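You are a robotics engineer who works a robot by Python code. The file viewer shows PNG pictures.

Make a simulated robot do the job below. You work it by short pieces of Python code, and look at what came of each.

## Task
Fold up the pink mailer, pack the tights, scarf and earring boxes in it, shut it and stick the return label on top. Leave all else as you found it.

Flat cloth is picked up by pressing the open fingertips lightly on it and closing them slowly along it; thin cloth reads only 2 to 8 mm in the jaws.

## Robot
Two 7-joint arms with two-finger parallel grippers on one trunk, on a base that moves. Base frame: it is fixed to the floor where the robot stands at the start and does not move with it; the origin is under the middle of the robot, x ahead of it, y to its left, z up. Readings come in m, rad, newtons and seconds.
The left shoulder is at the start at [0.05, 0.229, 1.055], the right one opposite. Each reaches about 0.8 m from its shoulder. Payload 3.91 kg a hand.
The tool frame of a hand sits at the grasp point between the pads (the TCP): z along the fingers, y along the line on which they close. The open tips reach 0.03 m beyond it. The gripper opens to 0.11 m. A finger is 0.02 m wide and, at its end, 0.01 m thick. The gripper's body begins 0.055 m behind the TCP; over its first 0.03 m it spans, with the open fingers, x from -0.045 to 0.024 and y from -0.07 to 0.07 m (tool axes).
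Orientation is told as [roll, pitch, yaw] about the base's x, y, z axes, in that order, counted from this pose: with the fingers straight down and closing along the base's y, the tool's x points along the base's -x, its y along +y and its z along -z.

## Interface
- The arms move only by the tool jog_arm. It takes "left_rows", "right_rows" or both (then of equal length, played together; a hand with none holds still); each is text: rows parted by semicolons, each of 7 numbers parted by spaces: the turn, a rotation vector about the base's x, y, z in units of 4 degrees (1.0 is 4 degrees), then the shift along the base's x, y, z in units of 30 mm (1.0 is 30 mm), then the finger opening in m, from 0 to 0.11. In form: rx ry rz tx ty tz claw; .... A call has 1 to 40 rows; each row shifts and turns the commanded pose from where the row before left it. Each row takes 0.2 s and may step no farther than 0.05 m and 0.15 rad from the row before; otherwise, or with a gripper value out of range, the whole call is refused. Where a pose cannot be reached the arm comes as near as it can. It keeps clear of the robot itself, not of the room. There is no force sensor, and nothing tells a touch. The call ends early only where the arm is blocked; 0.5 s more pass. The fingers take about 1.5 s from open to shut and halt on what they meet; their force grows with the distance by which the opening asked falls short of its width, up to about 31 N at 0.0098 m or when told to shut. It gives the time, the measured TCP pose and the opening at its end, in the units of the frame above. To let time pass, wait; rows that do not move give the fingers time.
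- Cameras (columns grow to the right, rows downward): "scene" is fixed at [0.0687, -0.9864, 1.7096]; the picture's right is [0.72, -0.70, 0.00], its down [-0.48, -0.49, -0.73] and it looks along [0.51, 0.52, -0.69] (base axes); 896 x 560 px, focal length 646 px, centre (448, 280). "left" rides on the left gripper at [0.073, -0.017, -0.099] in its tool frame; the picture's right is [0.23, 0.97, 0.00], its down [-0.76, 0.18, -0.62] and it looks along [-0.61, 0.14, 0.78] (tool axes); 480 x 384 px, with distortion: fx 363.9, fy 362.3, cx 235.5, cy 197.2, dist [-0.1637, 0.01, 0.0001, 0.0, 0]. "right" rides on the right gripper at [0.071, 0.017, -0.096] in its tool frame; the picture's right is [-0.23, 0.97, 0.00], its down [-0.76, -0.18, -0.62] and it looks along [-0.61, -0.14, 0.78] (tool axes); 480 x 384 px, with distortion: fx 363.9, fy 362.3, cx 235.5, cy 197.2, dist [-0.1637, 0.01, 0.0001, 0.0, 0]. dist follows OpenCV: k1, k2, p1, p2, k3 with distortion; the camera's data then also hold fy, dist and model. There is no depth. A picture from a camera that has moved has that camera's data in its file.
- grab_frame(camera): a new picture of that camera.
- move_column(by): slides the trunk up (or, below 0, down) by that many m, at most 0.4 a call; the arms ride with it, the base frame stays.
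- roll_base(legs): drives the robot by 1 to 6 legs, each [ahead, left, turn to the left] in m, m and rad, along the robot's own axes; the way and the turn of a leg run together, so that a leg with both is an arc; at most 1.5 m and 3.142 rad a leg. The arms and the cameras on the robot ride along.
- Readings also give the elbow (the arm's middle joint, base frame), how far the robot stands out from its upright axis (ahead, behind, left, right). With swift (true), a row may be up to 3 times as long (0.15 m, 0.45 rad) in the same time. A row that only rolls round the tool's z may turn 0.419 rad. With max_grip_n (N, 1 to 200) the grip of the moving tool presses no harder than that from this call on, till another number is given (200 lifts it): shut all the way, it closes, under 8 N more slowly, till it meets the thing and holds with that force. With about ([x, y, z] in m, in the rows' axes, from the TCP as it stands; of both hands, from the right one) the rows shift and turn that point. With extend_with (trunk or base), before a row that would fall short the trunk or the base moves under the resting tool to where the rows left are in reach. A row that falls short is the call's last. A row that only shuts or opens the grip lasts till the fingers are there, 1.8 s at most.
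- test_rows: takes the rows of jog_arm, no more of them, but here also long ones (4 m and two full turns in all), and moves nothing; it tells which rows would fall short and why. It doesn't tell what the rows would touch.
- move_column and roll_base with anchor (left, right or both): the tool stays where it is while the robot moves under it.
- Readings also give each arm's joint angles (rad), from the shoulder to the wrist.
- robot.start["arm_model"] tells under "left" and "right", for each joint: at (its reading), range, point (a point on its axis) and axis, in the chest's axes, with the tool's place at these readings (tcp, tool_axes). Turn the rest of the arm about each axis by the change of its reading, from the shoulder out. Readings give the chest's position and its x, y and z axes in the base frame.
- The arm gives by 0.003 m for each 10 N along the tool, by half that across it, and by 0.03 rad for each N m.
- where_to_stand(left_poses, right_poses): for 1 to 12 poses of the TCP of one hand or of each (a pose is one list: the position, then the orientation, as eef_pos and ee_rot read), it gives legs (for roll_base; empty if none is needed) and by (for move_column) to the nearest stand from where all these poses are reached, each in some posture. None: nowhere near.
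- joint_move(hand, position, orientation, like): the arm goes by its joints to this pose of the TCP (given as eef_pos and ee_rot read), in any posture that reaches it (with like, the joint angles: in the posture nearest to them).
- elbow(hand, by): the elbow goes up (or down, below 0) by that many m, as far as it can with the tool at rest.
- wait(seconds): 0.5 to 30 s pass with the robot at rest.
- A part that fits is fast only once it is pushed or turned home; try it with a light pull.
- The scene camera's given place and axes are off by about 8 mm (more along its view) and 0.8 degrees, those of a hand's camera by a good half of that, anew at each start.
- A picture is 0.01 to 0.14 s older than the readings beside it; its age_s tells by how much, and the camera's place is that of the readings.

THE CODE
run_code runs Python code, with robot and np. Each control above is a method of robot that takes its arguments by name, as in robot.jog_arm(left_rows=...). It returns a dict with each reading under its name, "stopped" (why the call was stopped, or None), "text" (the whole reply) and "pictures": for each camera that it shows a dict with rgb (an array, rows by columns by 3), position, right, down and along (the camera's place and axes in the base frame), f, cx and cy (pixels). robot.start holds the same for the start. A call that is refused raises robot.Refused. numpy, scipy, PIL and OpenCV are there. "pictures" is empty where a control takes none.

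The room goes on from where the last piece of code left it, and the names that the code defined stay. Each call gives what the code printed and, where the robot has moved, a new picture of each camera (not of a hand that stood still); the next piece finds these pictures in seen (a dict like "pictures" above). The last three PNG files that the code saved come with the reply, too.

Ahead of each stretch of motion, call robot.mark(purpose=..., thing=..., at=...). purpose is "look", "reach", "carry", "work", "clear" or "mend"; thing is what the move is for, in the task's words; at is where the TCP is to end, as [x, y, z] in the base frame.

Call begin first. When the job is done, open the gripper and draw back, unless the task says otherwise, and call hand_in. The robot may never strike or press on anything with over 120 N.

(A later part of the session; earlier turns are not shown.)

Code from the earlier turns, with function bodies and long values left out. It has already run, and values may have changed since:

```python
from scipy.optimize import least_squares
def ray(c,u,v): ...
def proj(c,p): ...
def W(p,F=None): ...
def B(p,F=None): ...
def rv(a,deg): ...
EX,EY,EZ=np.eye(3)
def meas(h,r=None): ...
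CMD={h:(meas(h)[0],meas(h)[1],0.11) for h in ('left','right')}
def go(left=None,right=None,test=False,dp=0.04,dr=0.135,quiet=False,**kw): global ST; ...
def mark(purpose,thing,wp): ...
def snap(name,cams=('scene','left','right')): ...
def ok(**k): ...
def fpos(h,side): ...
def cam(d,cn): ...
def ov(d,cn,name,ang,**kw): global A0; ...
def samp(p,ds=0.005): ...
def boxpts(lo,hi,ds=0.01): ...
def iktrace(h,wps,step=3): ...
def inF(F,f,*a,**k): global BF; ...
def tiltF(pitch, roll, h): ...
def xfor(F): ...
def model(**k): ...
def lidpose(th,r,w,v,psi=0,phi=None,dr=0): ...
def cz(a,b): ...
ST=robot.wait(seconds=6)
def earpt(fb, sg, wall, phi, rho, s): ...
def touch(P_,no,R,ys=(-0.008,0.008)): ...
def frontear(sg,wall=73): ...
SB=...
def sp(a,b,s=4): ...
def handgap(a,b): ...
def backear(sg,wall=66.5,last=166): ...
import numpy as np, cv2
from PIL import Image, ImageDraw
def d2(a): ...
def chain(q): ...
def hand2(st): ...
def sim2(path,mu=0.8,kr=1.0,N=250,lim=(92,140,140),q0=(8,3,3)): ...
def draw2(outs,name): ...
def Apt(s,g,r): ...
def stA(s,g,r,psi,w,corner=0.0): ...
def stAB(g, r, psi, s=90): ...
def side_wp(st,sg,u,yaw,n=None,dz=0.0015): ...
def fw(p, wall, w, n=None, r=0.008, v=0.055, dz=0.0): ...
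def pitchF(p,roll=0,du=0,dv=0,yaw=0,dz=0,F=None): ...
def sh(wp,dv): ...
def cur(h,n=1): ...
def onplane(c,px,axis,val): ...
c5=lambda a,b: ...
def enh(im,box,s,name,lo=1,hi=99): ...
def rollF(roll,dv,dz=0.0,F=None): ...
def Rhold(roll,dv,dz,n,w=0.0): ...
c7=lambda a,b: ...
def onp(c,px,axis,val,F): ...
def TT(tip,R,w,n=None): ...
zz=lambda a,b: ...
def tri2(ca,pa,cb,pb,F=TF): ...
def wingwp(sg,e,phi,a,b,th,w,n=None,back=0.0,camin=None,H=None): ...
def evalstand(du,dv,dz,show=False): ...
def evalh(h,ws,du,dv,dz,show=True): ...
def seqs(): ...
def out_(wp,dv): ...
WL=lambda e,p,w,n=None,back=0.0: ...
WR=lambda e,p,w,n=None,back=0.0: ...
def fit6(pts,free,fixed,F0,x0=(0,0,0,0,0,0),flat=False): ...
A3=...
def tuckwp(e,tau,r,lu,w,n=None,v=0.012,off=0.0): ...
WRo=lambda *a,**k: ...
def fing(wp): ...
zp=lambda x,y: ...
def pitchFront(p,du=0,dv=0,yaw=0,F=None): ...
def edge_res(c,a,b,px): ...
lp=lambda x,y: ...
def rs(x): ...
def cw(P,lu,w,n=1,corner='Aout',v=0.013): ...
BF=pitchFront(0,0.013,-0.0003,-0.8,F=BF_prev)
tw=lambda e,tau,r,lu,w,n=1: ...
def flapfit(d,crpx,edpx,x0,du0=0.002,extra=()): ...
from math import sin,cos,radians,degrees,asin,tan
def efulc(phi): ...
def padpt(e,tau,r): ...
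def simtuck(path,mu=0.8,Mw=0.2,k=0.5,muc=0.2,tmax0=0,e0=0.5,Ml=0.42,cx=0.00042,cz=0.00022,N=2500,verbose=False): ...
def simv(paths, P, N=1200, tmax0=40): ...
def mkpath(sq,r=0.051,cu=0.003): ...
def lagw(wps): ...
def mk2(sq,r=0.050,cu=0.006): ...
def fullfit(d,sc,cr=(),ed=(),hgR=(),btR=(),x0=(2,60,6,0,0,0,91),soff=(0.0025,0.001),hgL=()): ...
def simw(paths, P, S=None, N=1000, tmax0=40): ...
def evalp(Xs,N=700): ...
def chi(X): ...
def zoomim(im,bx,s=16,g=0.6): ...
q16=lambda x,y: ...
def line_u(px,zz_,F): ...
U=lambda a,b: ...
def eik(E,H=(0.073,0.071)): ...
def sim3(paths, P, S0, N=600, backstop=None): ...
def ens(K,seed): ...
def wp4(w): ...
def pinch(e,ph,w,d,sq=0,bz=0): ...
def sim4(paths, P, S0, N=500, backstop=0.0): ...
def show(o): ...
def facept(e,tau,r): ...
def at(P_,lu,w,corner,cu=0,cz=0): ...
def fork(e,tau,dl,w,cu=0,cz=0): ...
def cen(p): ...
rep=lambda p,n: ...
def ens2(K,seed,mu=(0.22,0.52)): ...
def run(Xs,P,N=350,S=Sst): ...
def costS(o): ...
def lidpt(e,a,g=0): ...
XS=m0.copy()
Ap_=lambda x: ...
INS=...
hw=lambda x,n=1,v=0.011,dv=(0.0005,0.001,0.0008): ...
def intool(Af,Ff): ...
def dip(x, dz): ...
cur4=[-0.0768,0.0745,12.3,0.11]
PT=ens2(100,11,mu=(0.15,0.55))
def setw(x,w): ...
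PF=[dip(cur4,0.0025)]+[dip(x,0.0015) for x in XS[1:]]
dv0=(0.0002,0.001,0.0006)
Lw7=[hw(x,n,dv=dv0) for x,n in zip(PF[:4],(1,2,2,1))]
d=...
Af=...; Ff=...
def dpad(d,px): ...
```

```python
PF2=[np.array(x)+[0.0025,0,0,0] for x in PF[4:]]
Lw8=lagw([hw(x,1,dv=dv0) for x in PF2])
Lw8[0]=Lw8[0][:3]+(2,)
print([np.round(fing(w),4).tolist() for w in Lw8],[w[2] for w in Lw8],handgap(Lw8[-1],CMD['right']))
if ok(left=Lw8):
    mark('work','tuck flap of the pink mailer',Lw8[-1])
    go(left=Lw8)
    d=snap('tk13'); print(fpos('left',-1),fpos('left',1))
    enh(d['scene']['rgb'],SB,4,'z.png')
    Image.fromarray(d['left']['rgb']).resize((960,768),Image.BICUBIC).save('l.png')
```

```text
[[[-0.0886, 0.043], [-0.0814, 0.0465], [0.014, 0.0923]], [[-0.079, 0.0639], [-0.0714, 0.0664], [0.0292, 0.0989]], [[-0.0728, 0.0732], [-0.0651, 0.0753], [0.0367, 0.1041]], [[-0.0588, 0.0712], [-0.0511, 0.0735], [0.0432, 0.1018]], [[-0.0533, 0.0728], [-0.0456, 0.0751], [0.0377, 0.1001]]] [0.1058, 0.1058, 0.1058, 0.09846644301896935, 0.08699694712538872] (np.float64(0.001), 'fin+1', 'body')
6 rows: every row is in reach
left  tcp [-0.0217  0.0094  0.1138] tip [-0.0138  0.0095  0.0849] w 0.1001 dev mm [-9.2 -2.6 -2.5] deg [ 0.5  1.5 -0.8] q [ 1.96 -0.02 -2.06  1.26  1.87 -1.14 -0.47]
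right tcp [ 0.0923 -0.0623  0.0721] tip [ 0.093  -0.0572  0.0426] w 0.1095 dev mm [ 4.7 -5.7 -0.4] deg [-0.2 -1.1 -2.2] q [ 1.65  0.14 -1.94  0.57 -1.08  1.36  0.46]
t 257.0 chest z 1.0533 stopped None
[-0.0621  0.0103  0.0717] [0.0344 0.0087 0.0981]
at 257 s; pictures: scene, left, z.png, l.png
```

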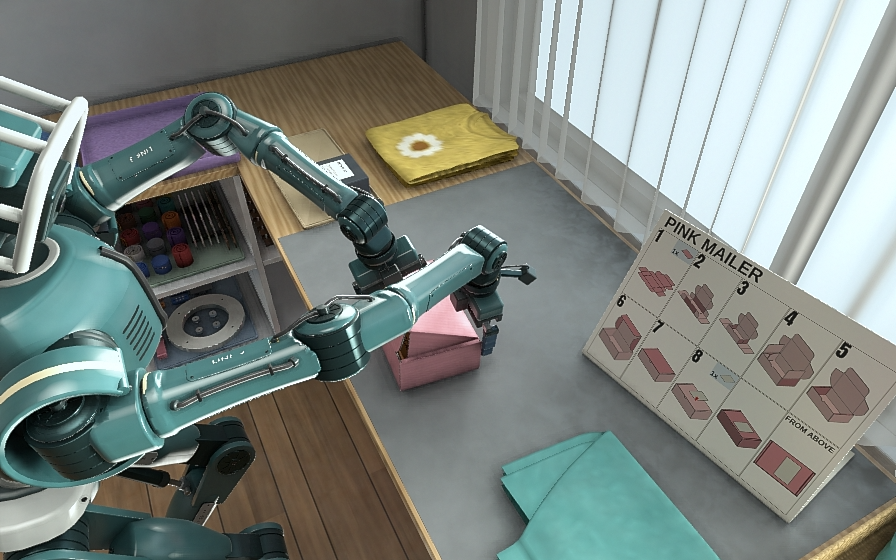

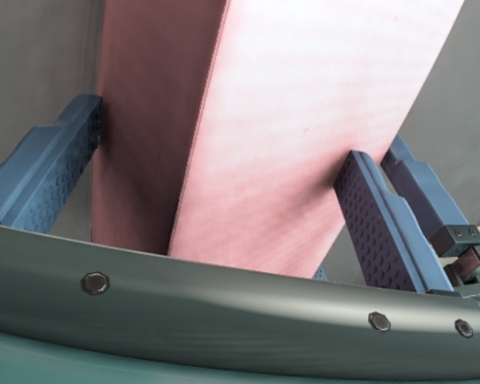

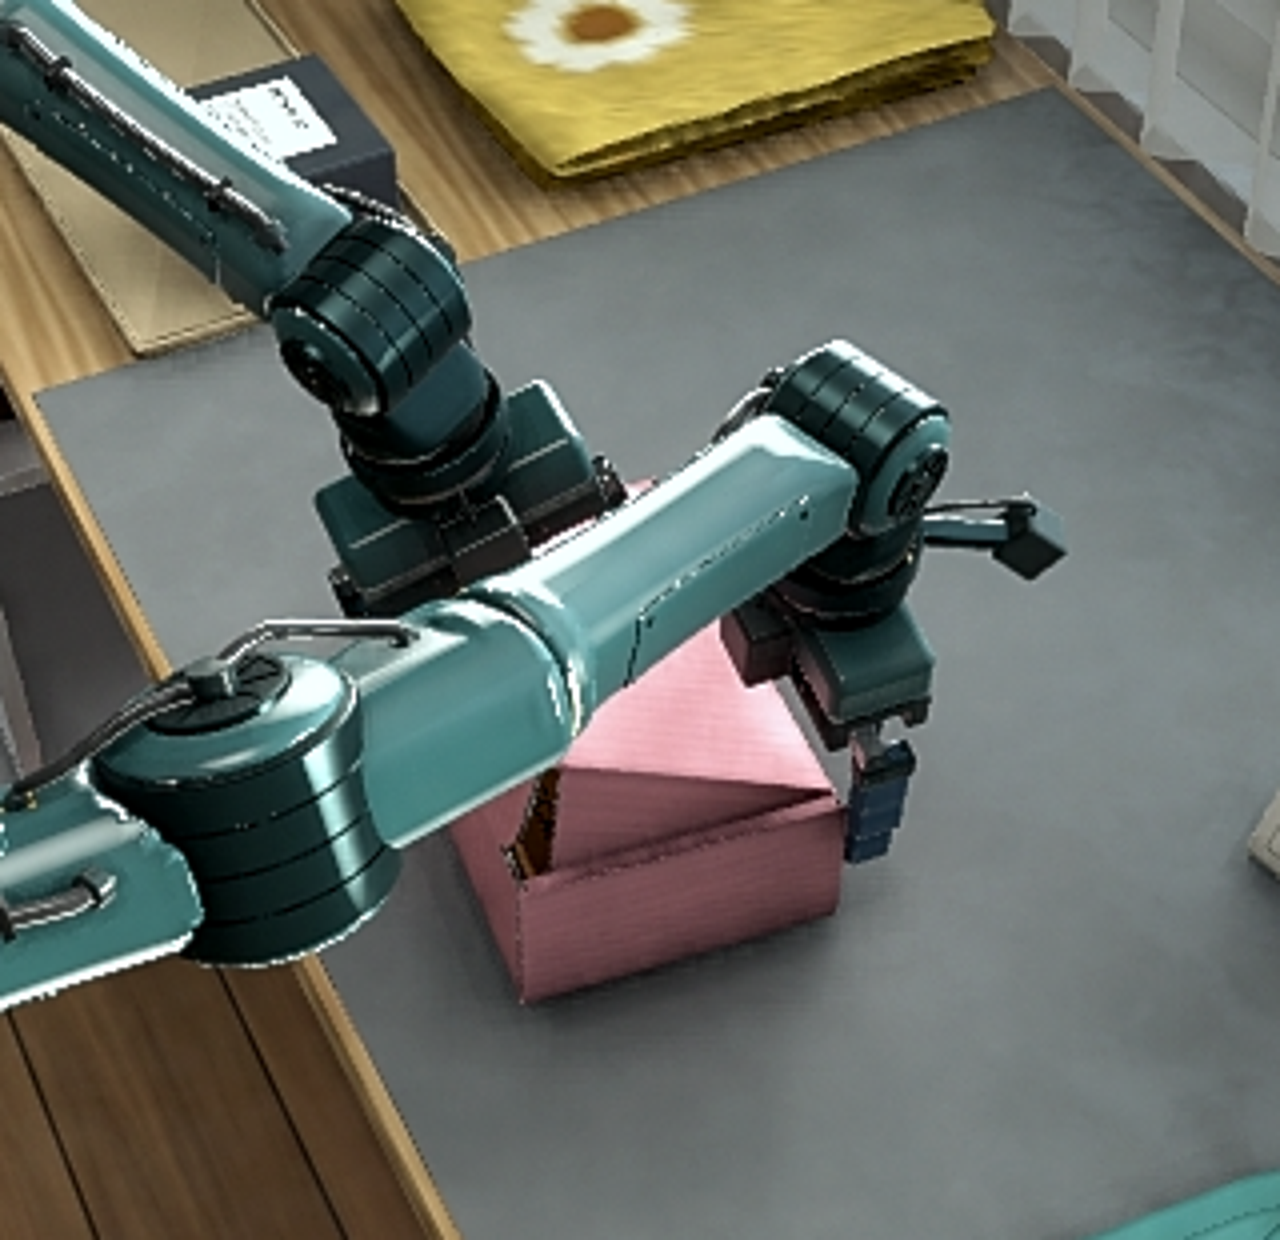

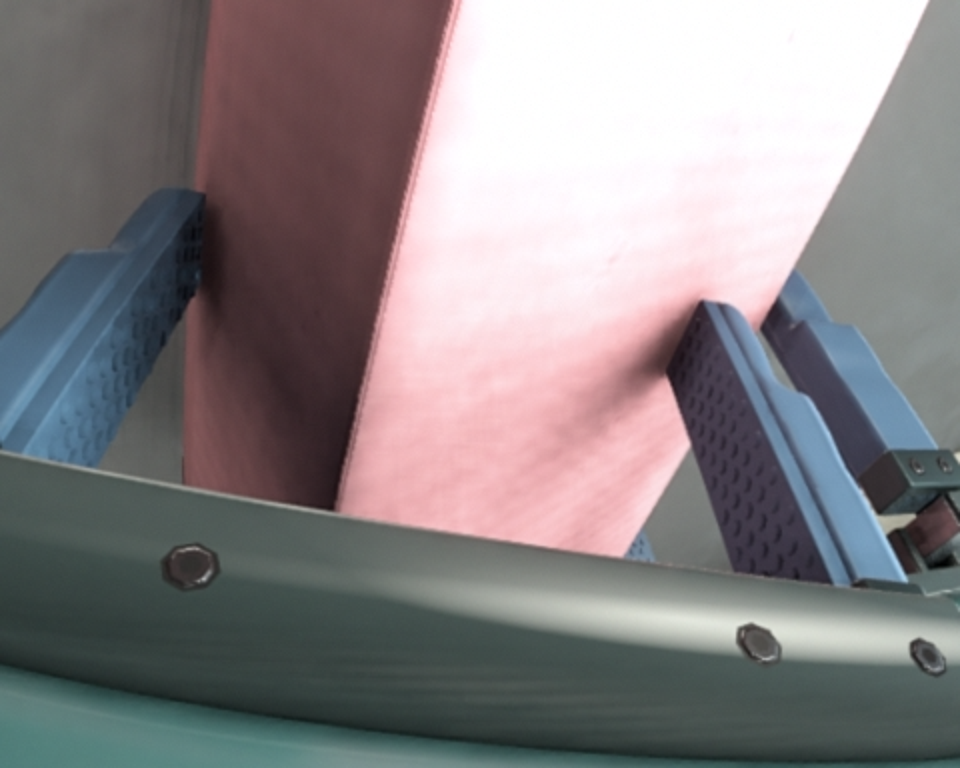

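```python
fr=[robot.grab_frame(camera=c)['pictures'][c]['rgb'].astype(float) for c in ['left']*4+['scene']*4]
avL=np.mean(fr[:4],0); avS=np.mean(fr[4:],0)
zoomim(avL,(50,30,170,230),6,0.55).save('l.png'); zoomim(avS,(372,315,432,395),12,0.7).save('z.png')
xf,Ff,Af=fullfit(d,[('sR',0,(524,1002)),('sR',1,(520,890)),('sR',2,(841,806)),('sR',3,(836,910)),('wR',6,(560,768))],cr=((455,5),(392,260),(337,508)),ed=(),hgR=(),btR=(),hgL=((925,5),(810,240),(627,552)),x0=(27,100,6,0,-1,-2,91))
Image.fromarray(d['right']['rgb']).resize((960,768),Image.BICUBIC).save('r.png')
print(robot.grab_frame(camera='left').get('left_opening'),[k for k in ST if 'open' in k or 'grip' in k])
```

```text
{'e': 25.4, 'tau': -93.5, 'du': 10.7, 'dv': 6.3, 'yaw': -3.3, 'pitch': -1.0, 'Bk': 90.0} res [-0.5  0.1  1.  -0.   0.7  1.  -0.1 -0.4 -0.7  1.3  1.2 -0.7  0.6 -0.3  0.7 -0.2 -0.7 -0.3]
in box: A pad [-0.0744  0.0042  0.0718] r -0.0627 off 0.0136 crease [-0.056   0.1332] edge [-0.0246  0.1902]
None []
at 257 s; pictures: l.png, z.png, r.png
```

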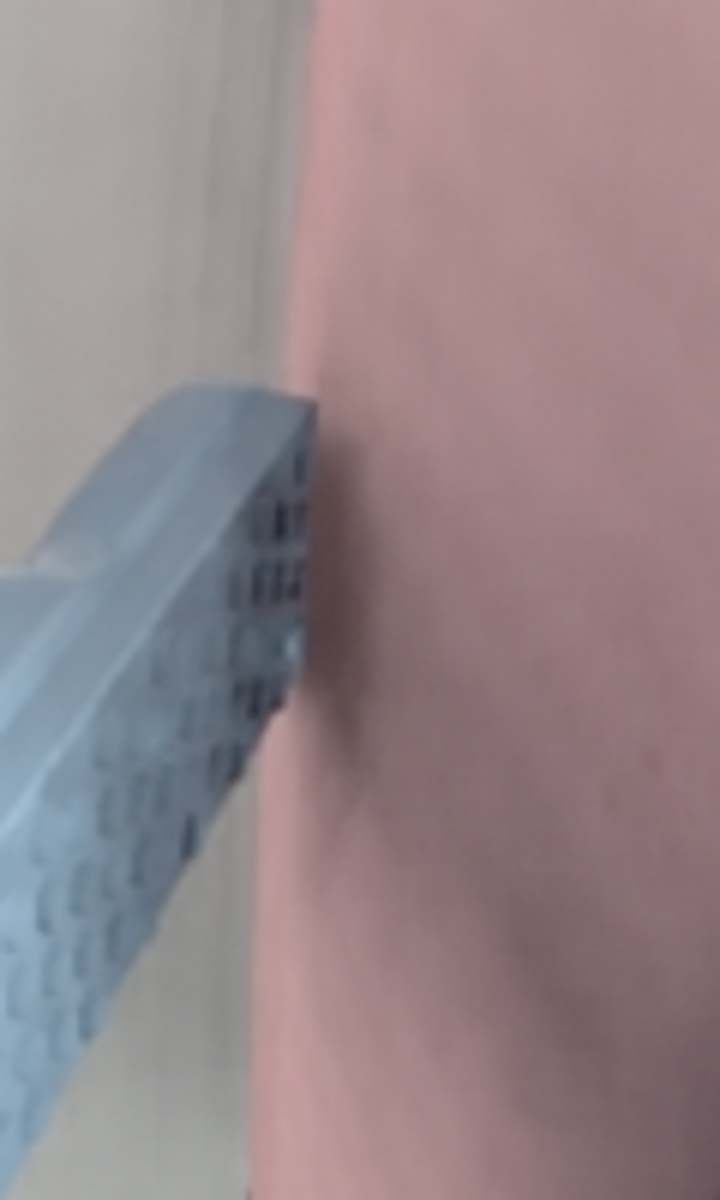

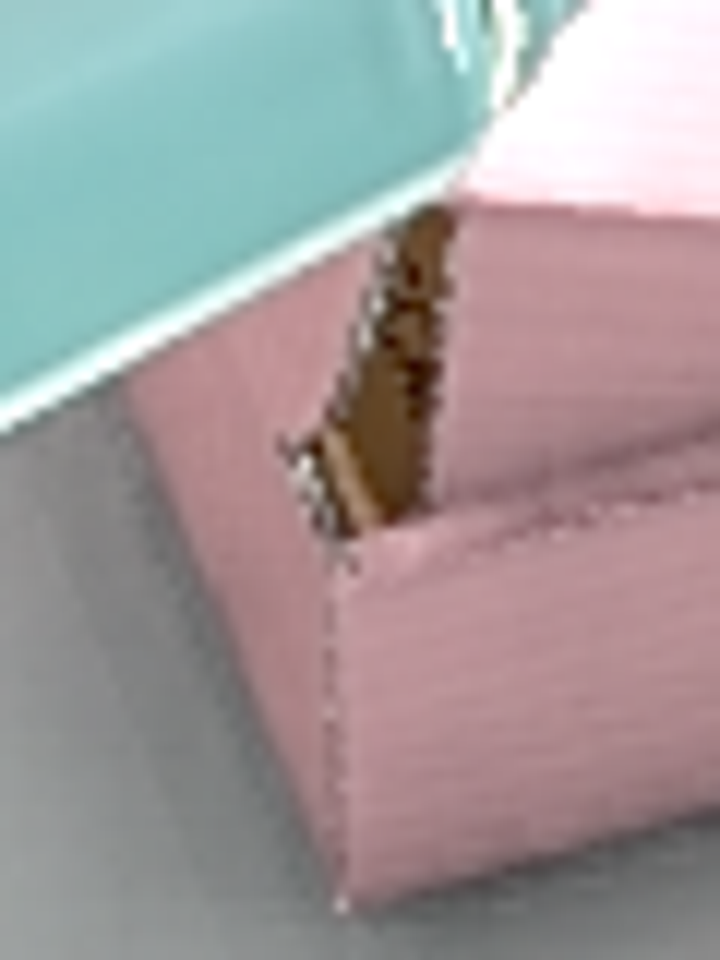

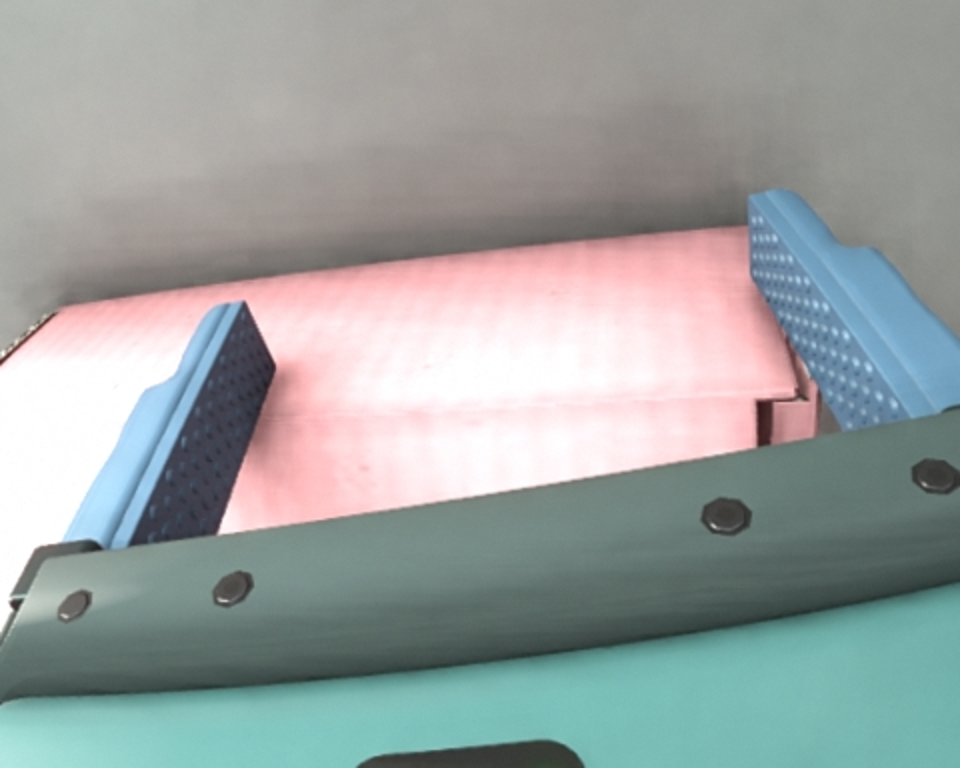

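```python
print('edge on pad',dpad(d,(205,195)),dpad(d,(199,285)))
PF3=[at((-0.058,0.077),21,0.098,'Ap'),at((-0.058,0.087),20.5,0.098,'Ap'),at((-0.051,0.0875),20,0.094,'Ap'),at((-0.044,0.087),20,0.089,'Ap')]
Lw9=[hw(x,1,dv=dv0) for x in PF3]
ws=[0.098,0.098,0.098,0.094,0.089]
Lw9=[(w[0],w[1],ws[i],1) for i,w in enumerate(Lw9+[Lw9[-1]])]; Lw9[0]=Lw9[0][:3]+(2,)
print([np.round(fing(w),4).tolist() for w in Lw9],handgap(Lw9[-1],CMD['right']))
if ok(left=Lw9):
    mark('mend','tuck flap of the pink mailer',Lw9[-1])
    go(left=Lw9)
    d=snap('tk14'); print(fpos('left',-1),fpos('left',1))
    enh(d['scene']['rgb'],SB,4,'z.png')
    zoomim(d['left']['rgb'].astype(float),(0,0,480,384),2,0.8).save('l.png')
```

```text
edge on pad [0.0115 0.0017] [-0.0077  0.004 ]
[[[-0.0653, 0.0747], [-0.0578, 0.0776], [0.0337, 0.1127]], [[-0.0653, 0.0848], [-0.0578, 0.0876], [0.034, 0.1219]], [[-0.0602, 0.0847], [-0.0527, 0.0874], [0.0394, 0.1209]], [[-0.0537, 0.084], [-0.0461, 0.0867], [0.0422, 0.1189]], [[-0.0513, 0.0849], [-0.0438, 0.0876], [0.0398, 0.118]]] (np.float64(0.001), 'fin+1', 'body')
6 rows: every row is in reach
left  tcp [-0.0223  0.0112  0.1267] tip [-0.0136  0.0116  0.098 ] w 0.0930 dev mm [-10.   -0.8  -4.3] deg [ 0.9  3.1 -0.4] q [ 2.   -0.01 -2.07  1.29  1.86 -1.13 -0.44]
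right tcp [ 0.0951 -0.0637  0.0735] tip [ 0.0959 -0.0587  0.044 ] w 0.1098 dev mm [ 7.5 -7.1  1. ] deg [-0.3 -1.1 -3.2] q [ 1.65  0.14 -1.94  0.56 -1.08  1.35  0.47]
t 263.1 chest z 1.0541 stopped None
[-0.0581  0.0121  0.0845] [0.0309 0.011  0.1116]
at 263 s; pictures: scene, left, z.png, l.png
```

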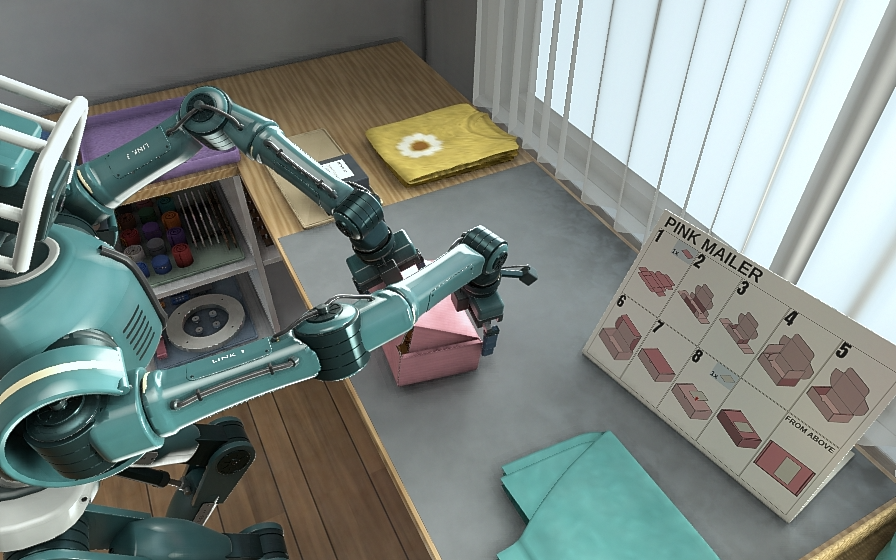

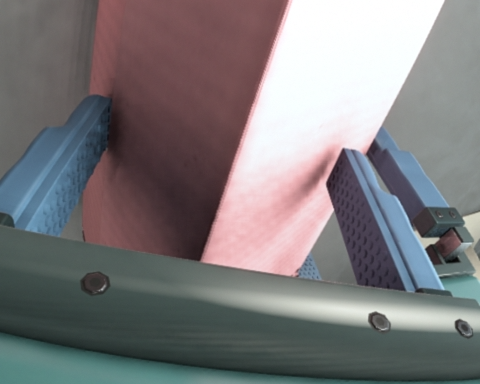

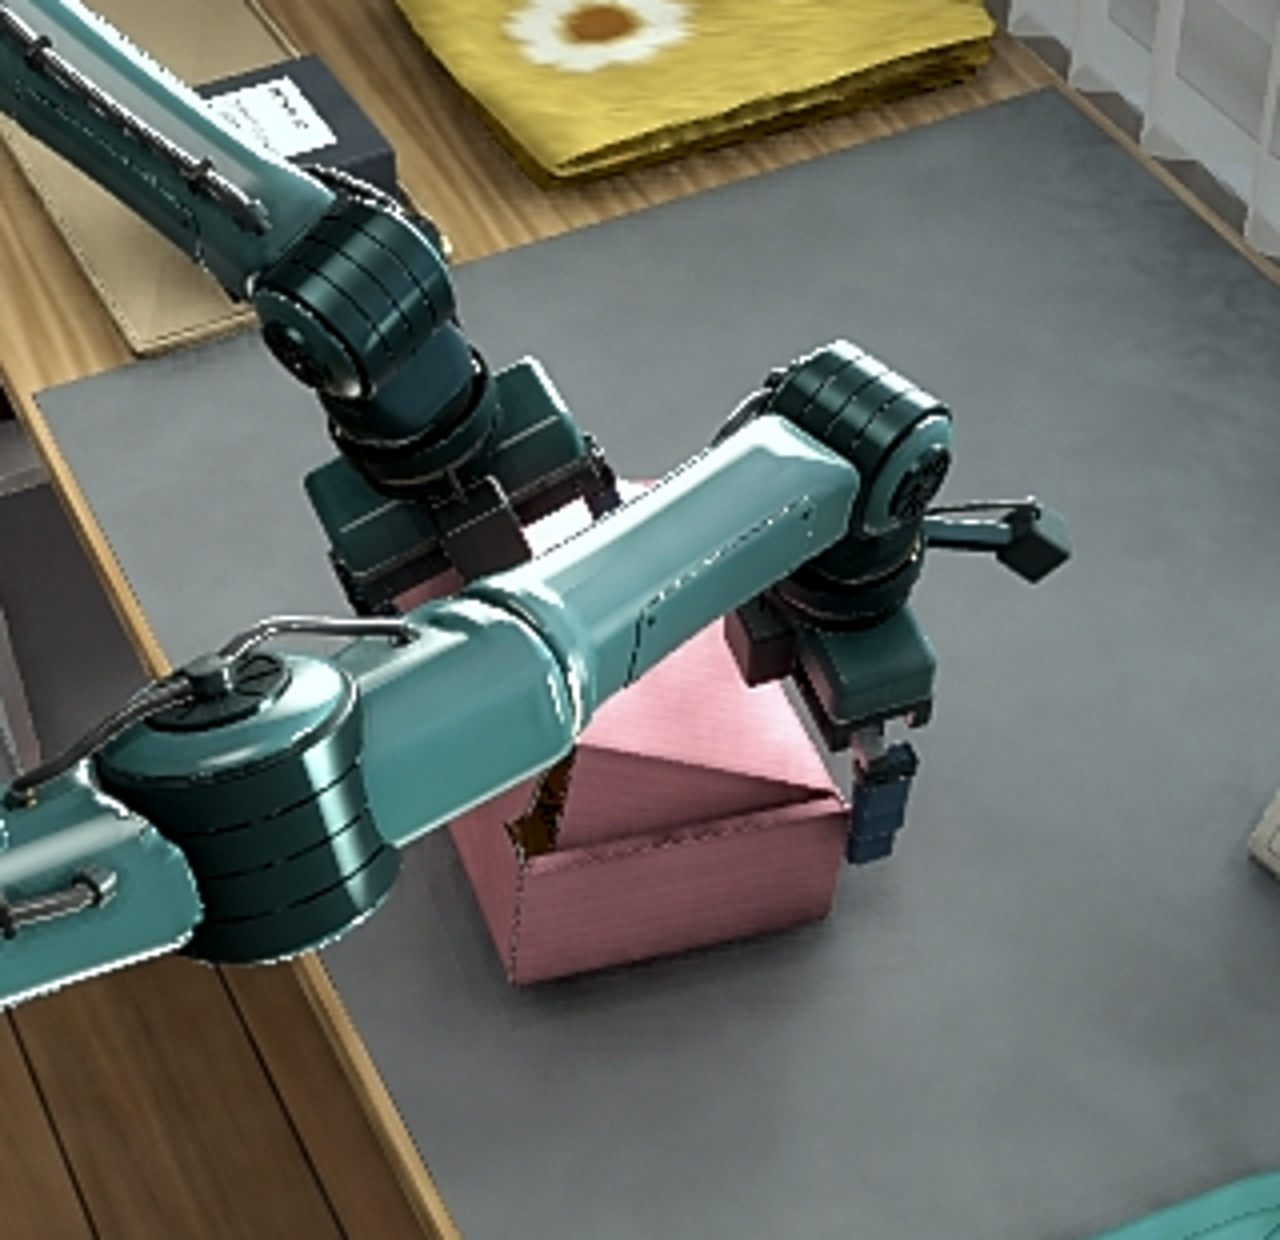

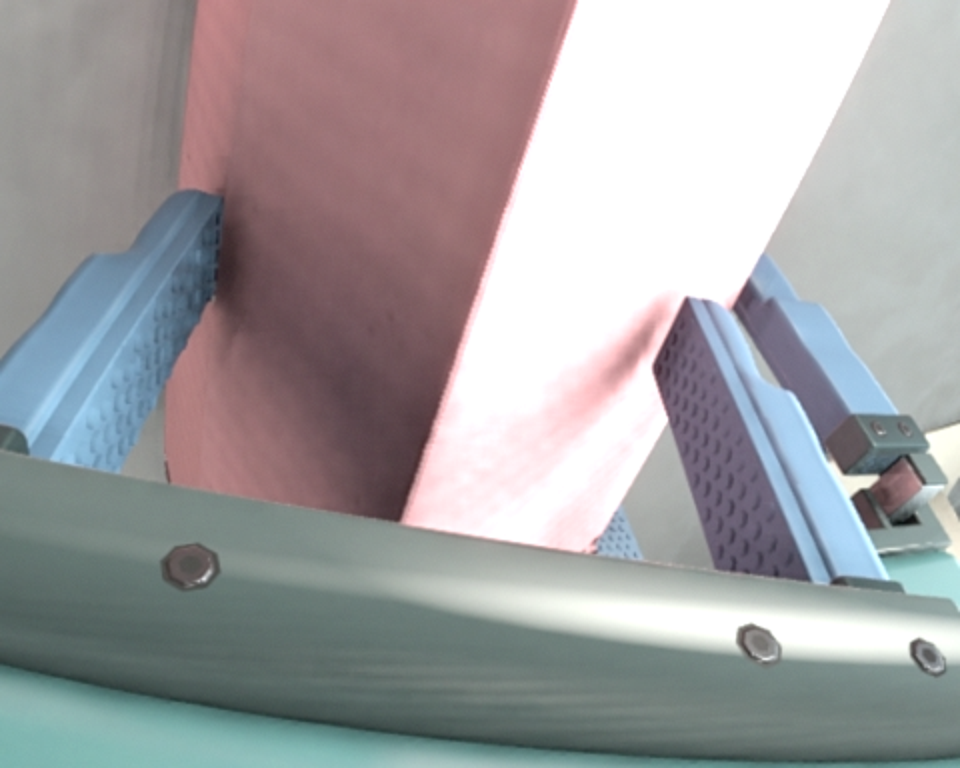

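```python
def pitchBack(p,du=0,dv=0,yaw=0,F=None):
    F=F or BF; R=rv(EZ,yaw)@rv(EY,p); h=np.array([0.075,0,0]); o=h+np.array([du,dv,0])-R@h
    return (F[0]+F[1]@o,F[1]@R)
def fullfit2(d,sc,cr=(),ed=(),hgR=(),btR=(),hgL=(),fb=(),x0=(28,100,6,0,0,0,91),soff=(0.0025,0.001)):
    cS,cL,cR=cam(d,'scene'),cam(d,'left'),cam(d,'right')
    def FF(x): return pitchBack(x[5],x[2]/1e3,x[3]/1e3,x[4])
    def AA(x): return dict(A3,lid=180-x[6]-x[0],tuck=x[1],Bk=x[6])
    def rs(x):
        F=FF(x); M=model(**AA(x)); o=[]
        e_,ph=np.radians([x[0],x[1]-x[0]]); n1=np.array([np.sin(e_),0,np.cos(e_)]); n2=np.array([-np.sin(ph),0,np.cos(ph)])
        c_=W(M['tuck'][[0,1]]+0.00125*(n1+n2)/np.linalg.norm(n1+n2),F); e2=W(M['tuck'][[4,5]]+0.00125*n2,F); hg=W(M['lid'][[0,1]]+[0.0009,0,0.0009],F)
        bt=W(np.array([[0.0759,-0.1,-0.0009],[0.0759,0.1,-0.0009]]),F); ft=W(np.array([[-0.0759,-0.1,-0.0009],[-0.0759,0.1,-0.0009]]),F)
        for P_,pxs,c,wt,f_ in ((c_,cr,cL,0.5,lp),(e2,ed,cL,0.5,lp),(hg,hgL,cL,0.3,lp),(ft,fb,cL,0.5,lp),(hg,hgR,cR,0.4,lambda *a:np.array(a,float)),(bt,btR,cR,0.4,lambda *a:np.array(a,float))):
            for px in pxs: o.append(wt*edge_res(c,P_[0],P_[1],f_(*px)))
        for pn,vi,px in sc: o+=list(proj(cS,W(M[pn][vi]+[soff[0],soff[1],0],F))-zp(*px))
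        return np.array(o+[(x[6]-91)/1.5,x[5]/20,(x[1]-x0[1])/50])
    s=least_squares(rs,x0,loss='soft_l1'); x=s.x; print(dict(zip('e tau du dv yaw pitchback Bk'.split(),np.round(x,1).tolist())),'res',np.round(s.fun,1))
    F=FF(x); M=model(**AA(x)); A=B(W(fpos('left',-1)),F); ph=np.radians(x[1]-x[0]); c_=M['tuck'][0][[0,2]]; q=A[[0,2]]-c_; Bq=B(W(fpos('left',1)),F)
    print('in box: A pad',np.round(A,4),'r %.4f off %.4f'%(q@[-np.cos(ph),-np.sin(ph)],q@[-np.sin(ph),np.cos(ph)]),'crease',np.round(c_,4),'edge',np.round(M['tuck'][4][[0,2]],4),'B',np.round(Bq,4),'B gap %.4f'%((Bq-M['lid'][0])[[0,2]]@[np.sin(np.radians(x[0])),np.cos(np.radians(x[0]))]-0.00125))
    return x,F,AA(x)
xf,Ff,Af=fullfit2(d,[('sR',0,(513,983)),('sR',1,(524,873)),('sR',2,(843,810)),('sR',3,(828,914)),('wR',6,(578,744))],cr=((574,5),(484,270),(403,518)),ed=((240,50),(216,297),(201,480)),hgL=((888,5),(770,240),(592,548)),fb=((196,5),(181,175),(165,440)),x0=(27,100,8,0,-2,6,91))
ov(d,'scene','z.png',Af,box=SB,s=4,F=Ff)
zoomim(d['left']['rgb'].astype(float),(50,0,170,250),5,0.55).save('l.png')
```

```text
{'e': 26.5, 'tau': 100.9, 'du': 5.9, 'dv': -5.5, 'yaw': -3.7, 'pitchback': 6.3, 'Bk': 91.5} res [-0.2 -0.   0.6  1.  -0.5 -0.5 -0.3 -0.1 -0.3  0.1  0.9  0.6  0.2  0.3 -0.4  0.1  2.3 -1.3  0.8 -0.   0.6 -0.7  0.3  0.3  0. ]
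in box: A pad [-0.0733  0.0087  0.0686] r 0.0691 off -0.0020 crease [-0.0567  0.1357] edge [-0.0741  0.0731] B [0.012  0.0133 0.1053] B gap 0.0022
at 263 s; pictures: z.png, l.png
```

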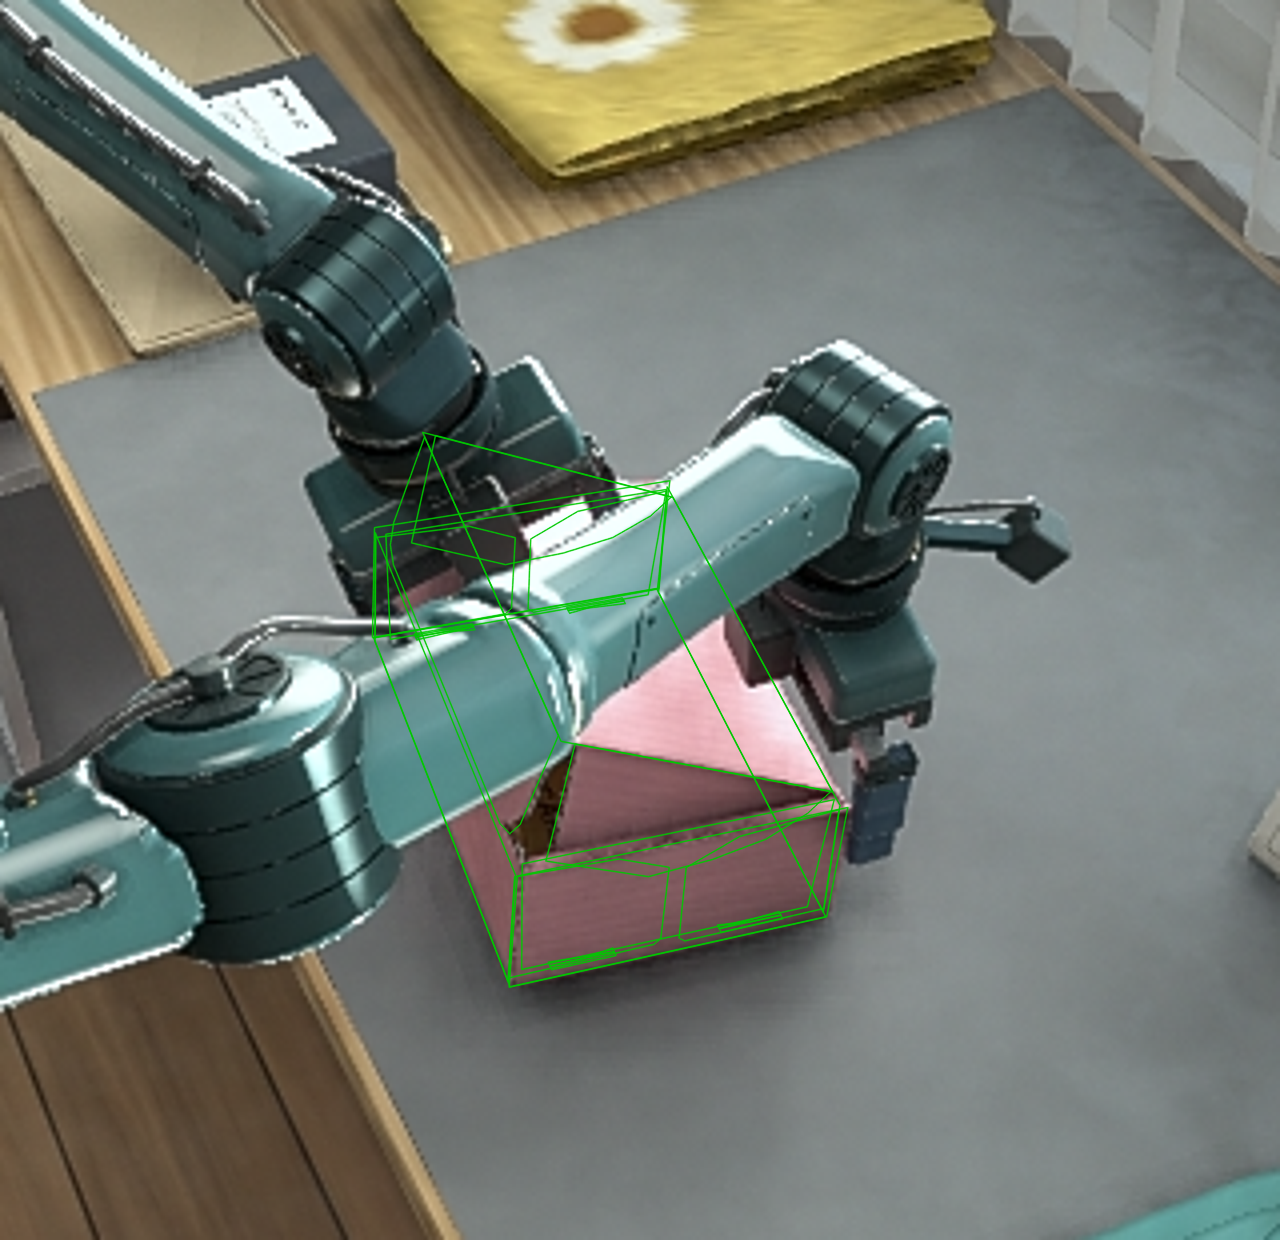

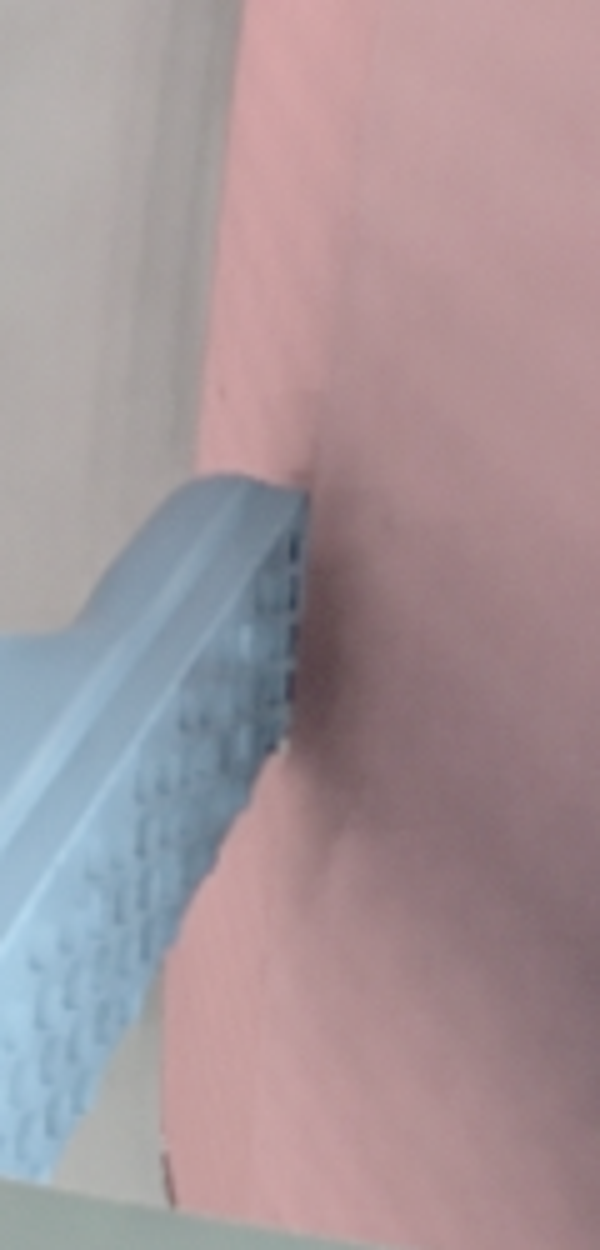

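```python
w1=hw(at((-0.057,0.085),21.5,0.089,'Ap'),2,dv=dv0)
if ok(left=[w1]):
    mark('mend','tuck flap of the pink mailer',w1)
    go(left=[w1])
    d=snap('tk15'); print(fpos('left',-1),fpos('left',1))
    enh(d['scene']['rgb'],SB,4,'z.png')
    zoomim(d['left']['rgb'].astype(float),(0,0,480,384),2,0.8).save('l.png')
```

```text
2 rows: every row is in reach
left  tcp [-0.032   0.0111  0.1261] tip [-0.0219  0.0112  0.0979] w 0.0911 dev mm [-5.6 -0.9 -3.7] deg [ 0.2  1.8 -0.2] q [ 2.03  0.   -2.08  1.38  1.81 -1.08 -0.35]
right tcp [ 0.0898 -0.0607  0.0727] tip [ 0.0902 -0.0556  0.0432] w 0.1099 dev mm [ 2.2 -4.   0.2] deg [-0.3 -0.6 -1.7] q [ 1.65  0.14 -1.94  0.58 -1.08  1.36  0.46]
t 263.9 chest z 1.0541 stopped None
[-0.0648  0.0115  0.0826] [0.021  0.011  0.1132]
at 264 s; pictures: scene, right, left, z.png, l.png
```

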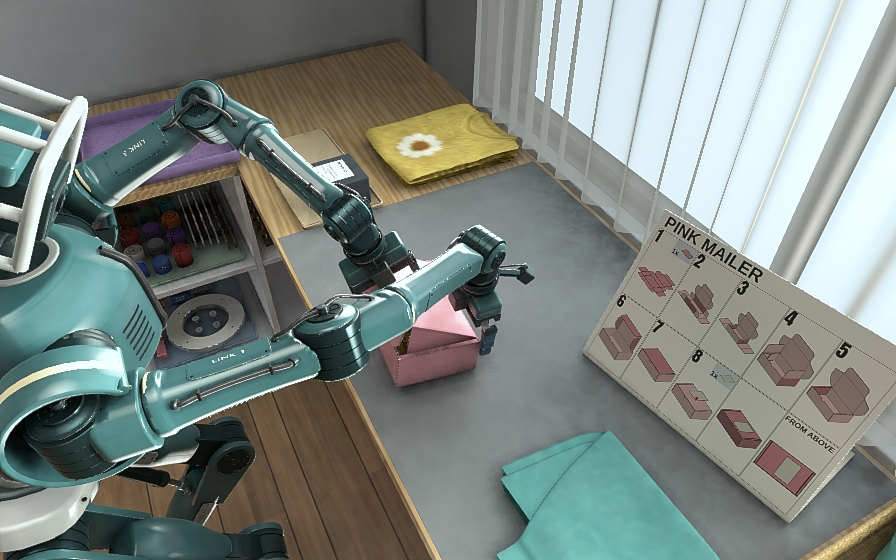

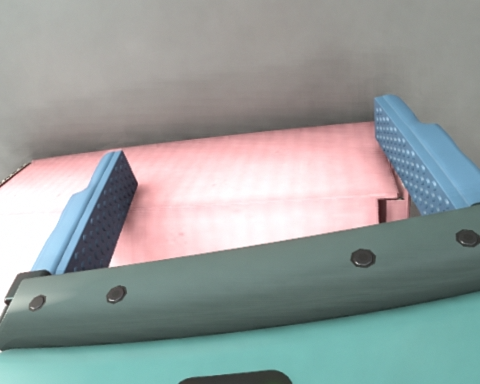

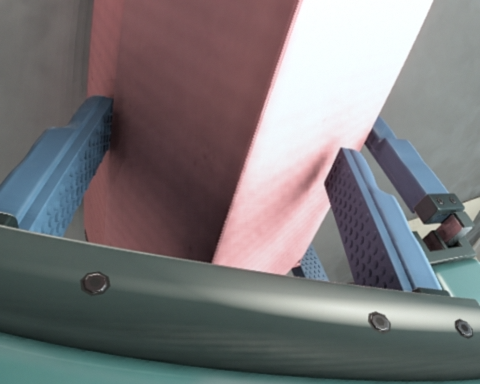

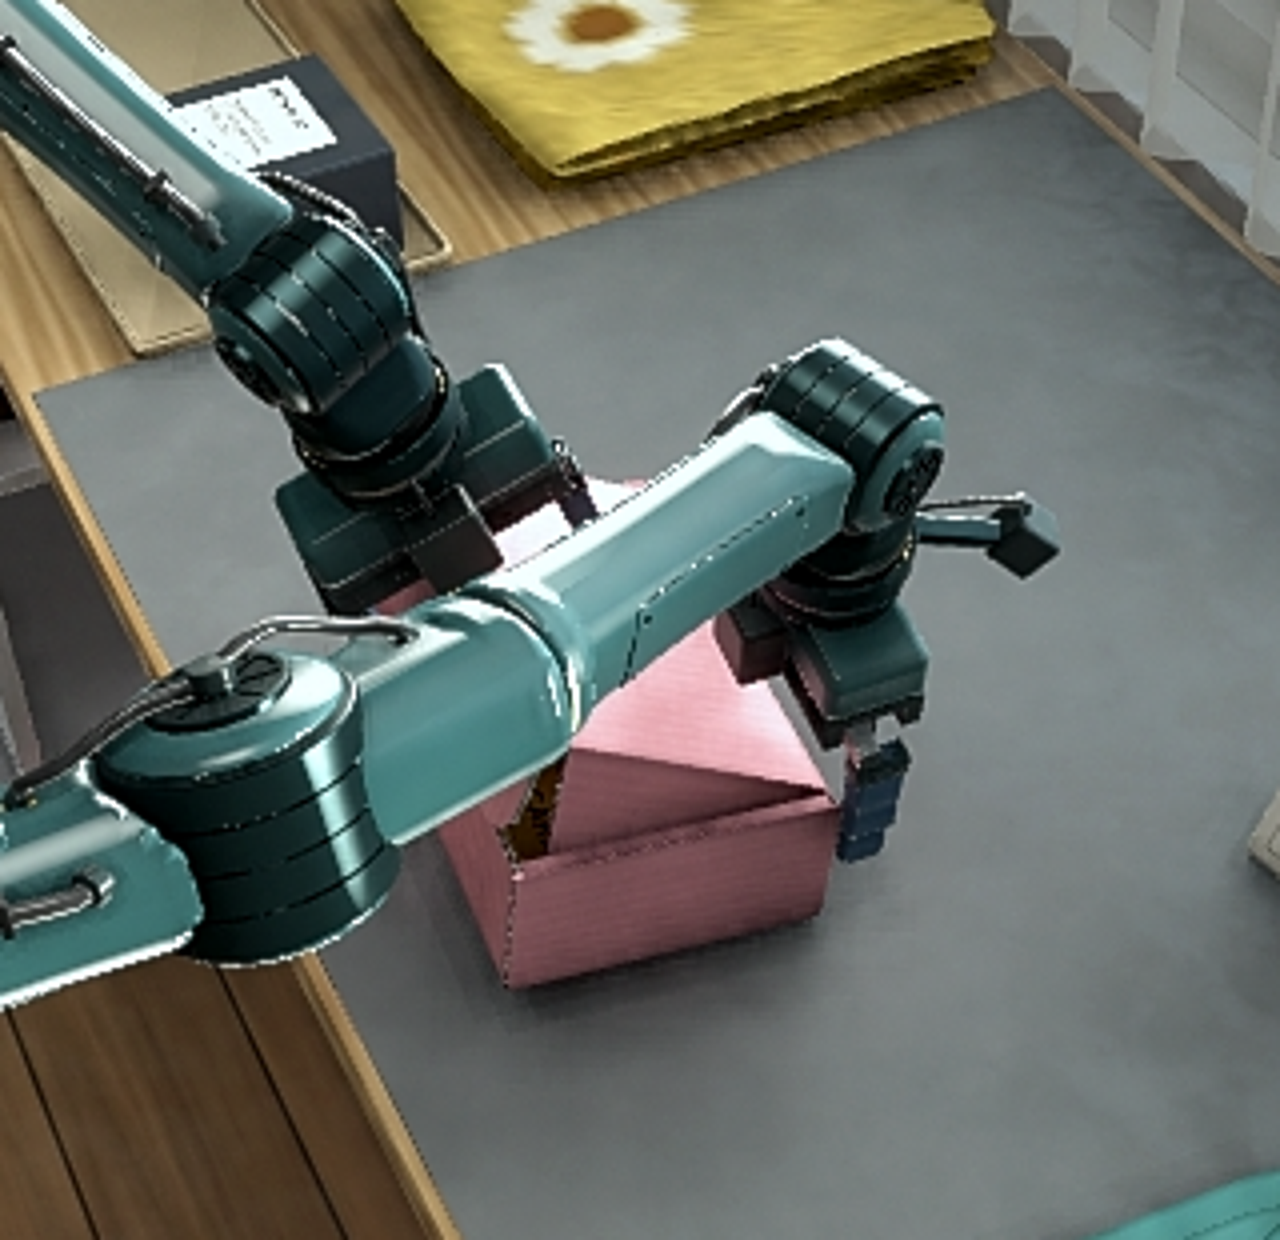

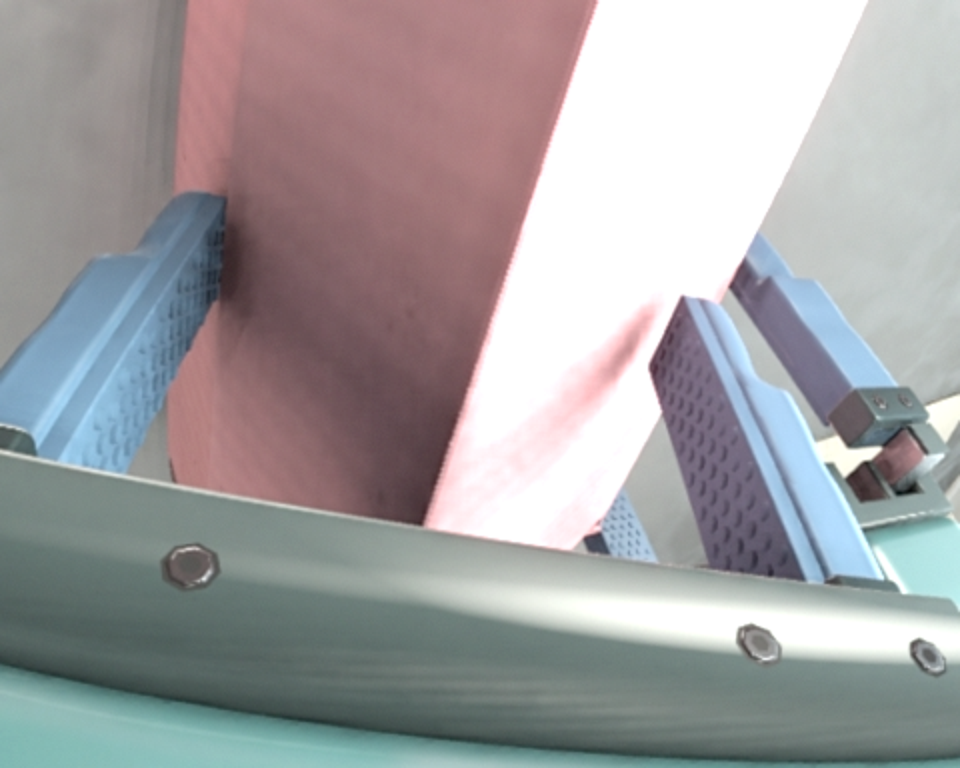

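```python
w1=hw(at((-0.065,0.0845),22,0.089,'Ap'),1,dv=dv0)
if ok(left=[w1]):
    mark('mend','tuck flap of the pink mailer',w1)
    go(left=[w1])
    d=snap('tk16'); print(fpos('left',-1),fpos('left',1))
    enh(d['scene']['rgb'],SB,4,'z.png')
    zoomim(d['left']['rgb'].astype(float),(0,0,480,384),2,0.8).save('l.png')
```

```text
1 rows: every row is in reach
left  tcp [-0.0369  0.011   0.128 ] tip [-0.0262  0.0111  0.1   ] w 0.0902 dev mm [-2.2 -1.  -1.5] deg [0.1 1.1 0.1] q [ 2.04  0.01 -2.09  1.43  1.78 -1.06 -0.3 ]
right tcp [ 0.0874 -0.059   0.0731] tip [ 0.0876 -0.0539  0.0436] w 0.1101 dev mm [-0.2 -2.4  0.6] deg [-0.1 -0.4 -1.1] q [ 1.65  0.14 -1.94  0.59 -1.08  1.36  0.45]
t 264.5 chest z 1.0542 stopped None
[-0.0684  0.011   0.0839] [0.0159 0.0111 0.1161]
at 265 s; pictures: scene, left, z.png, l.png
```

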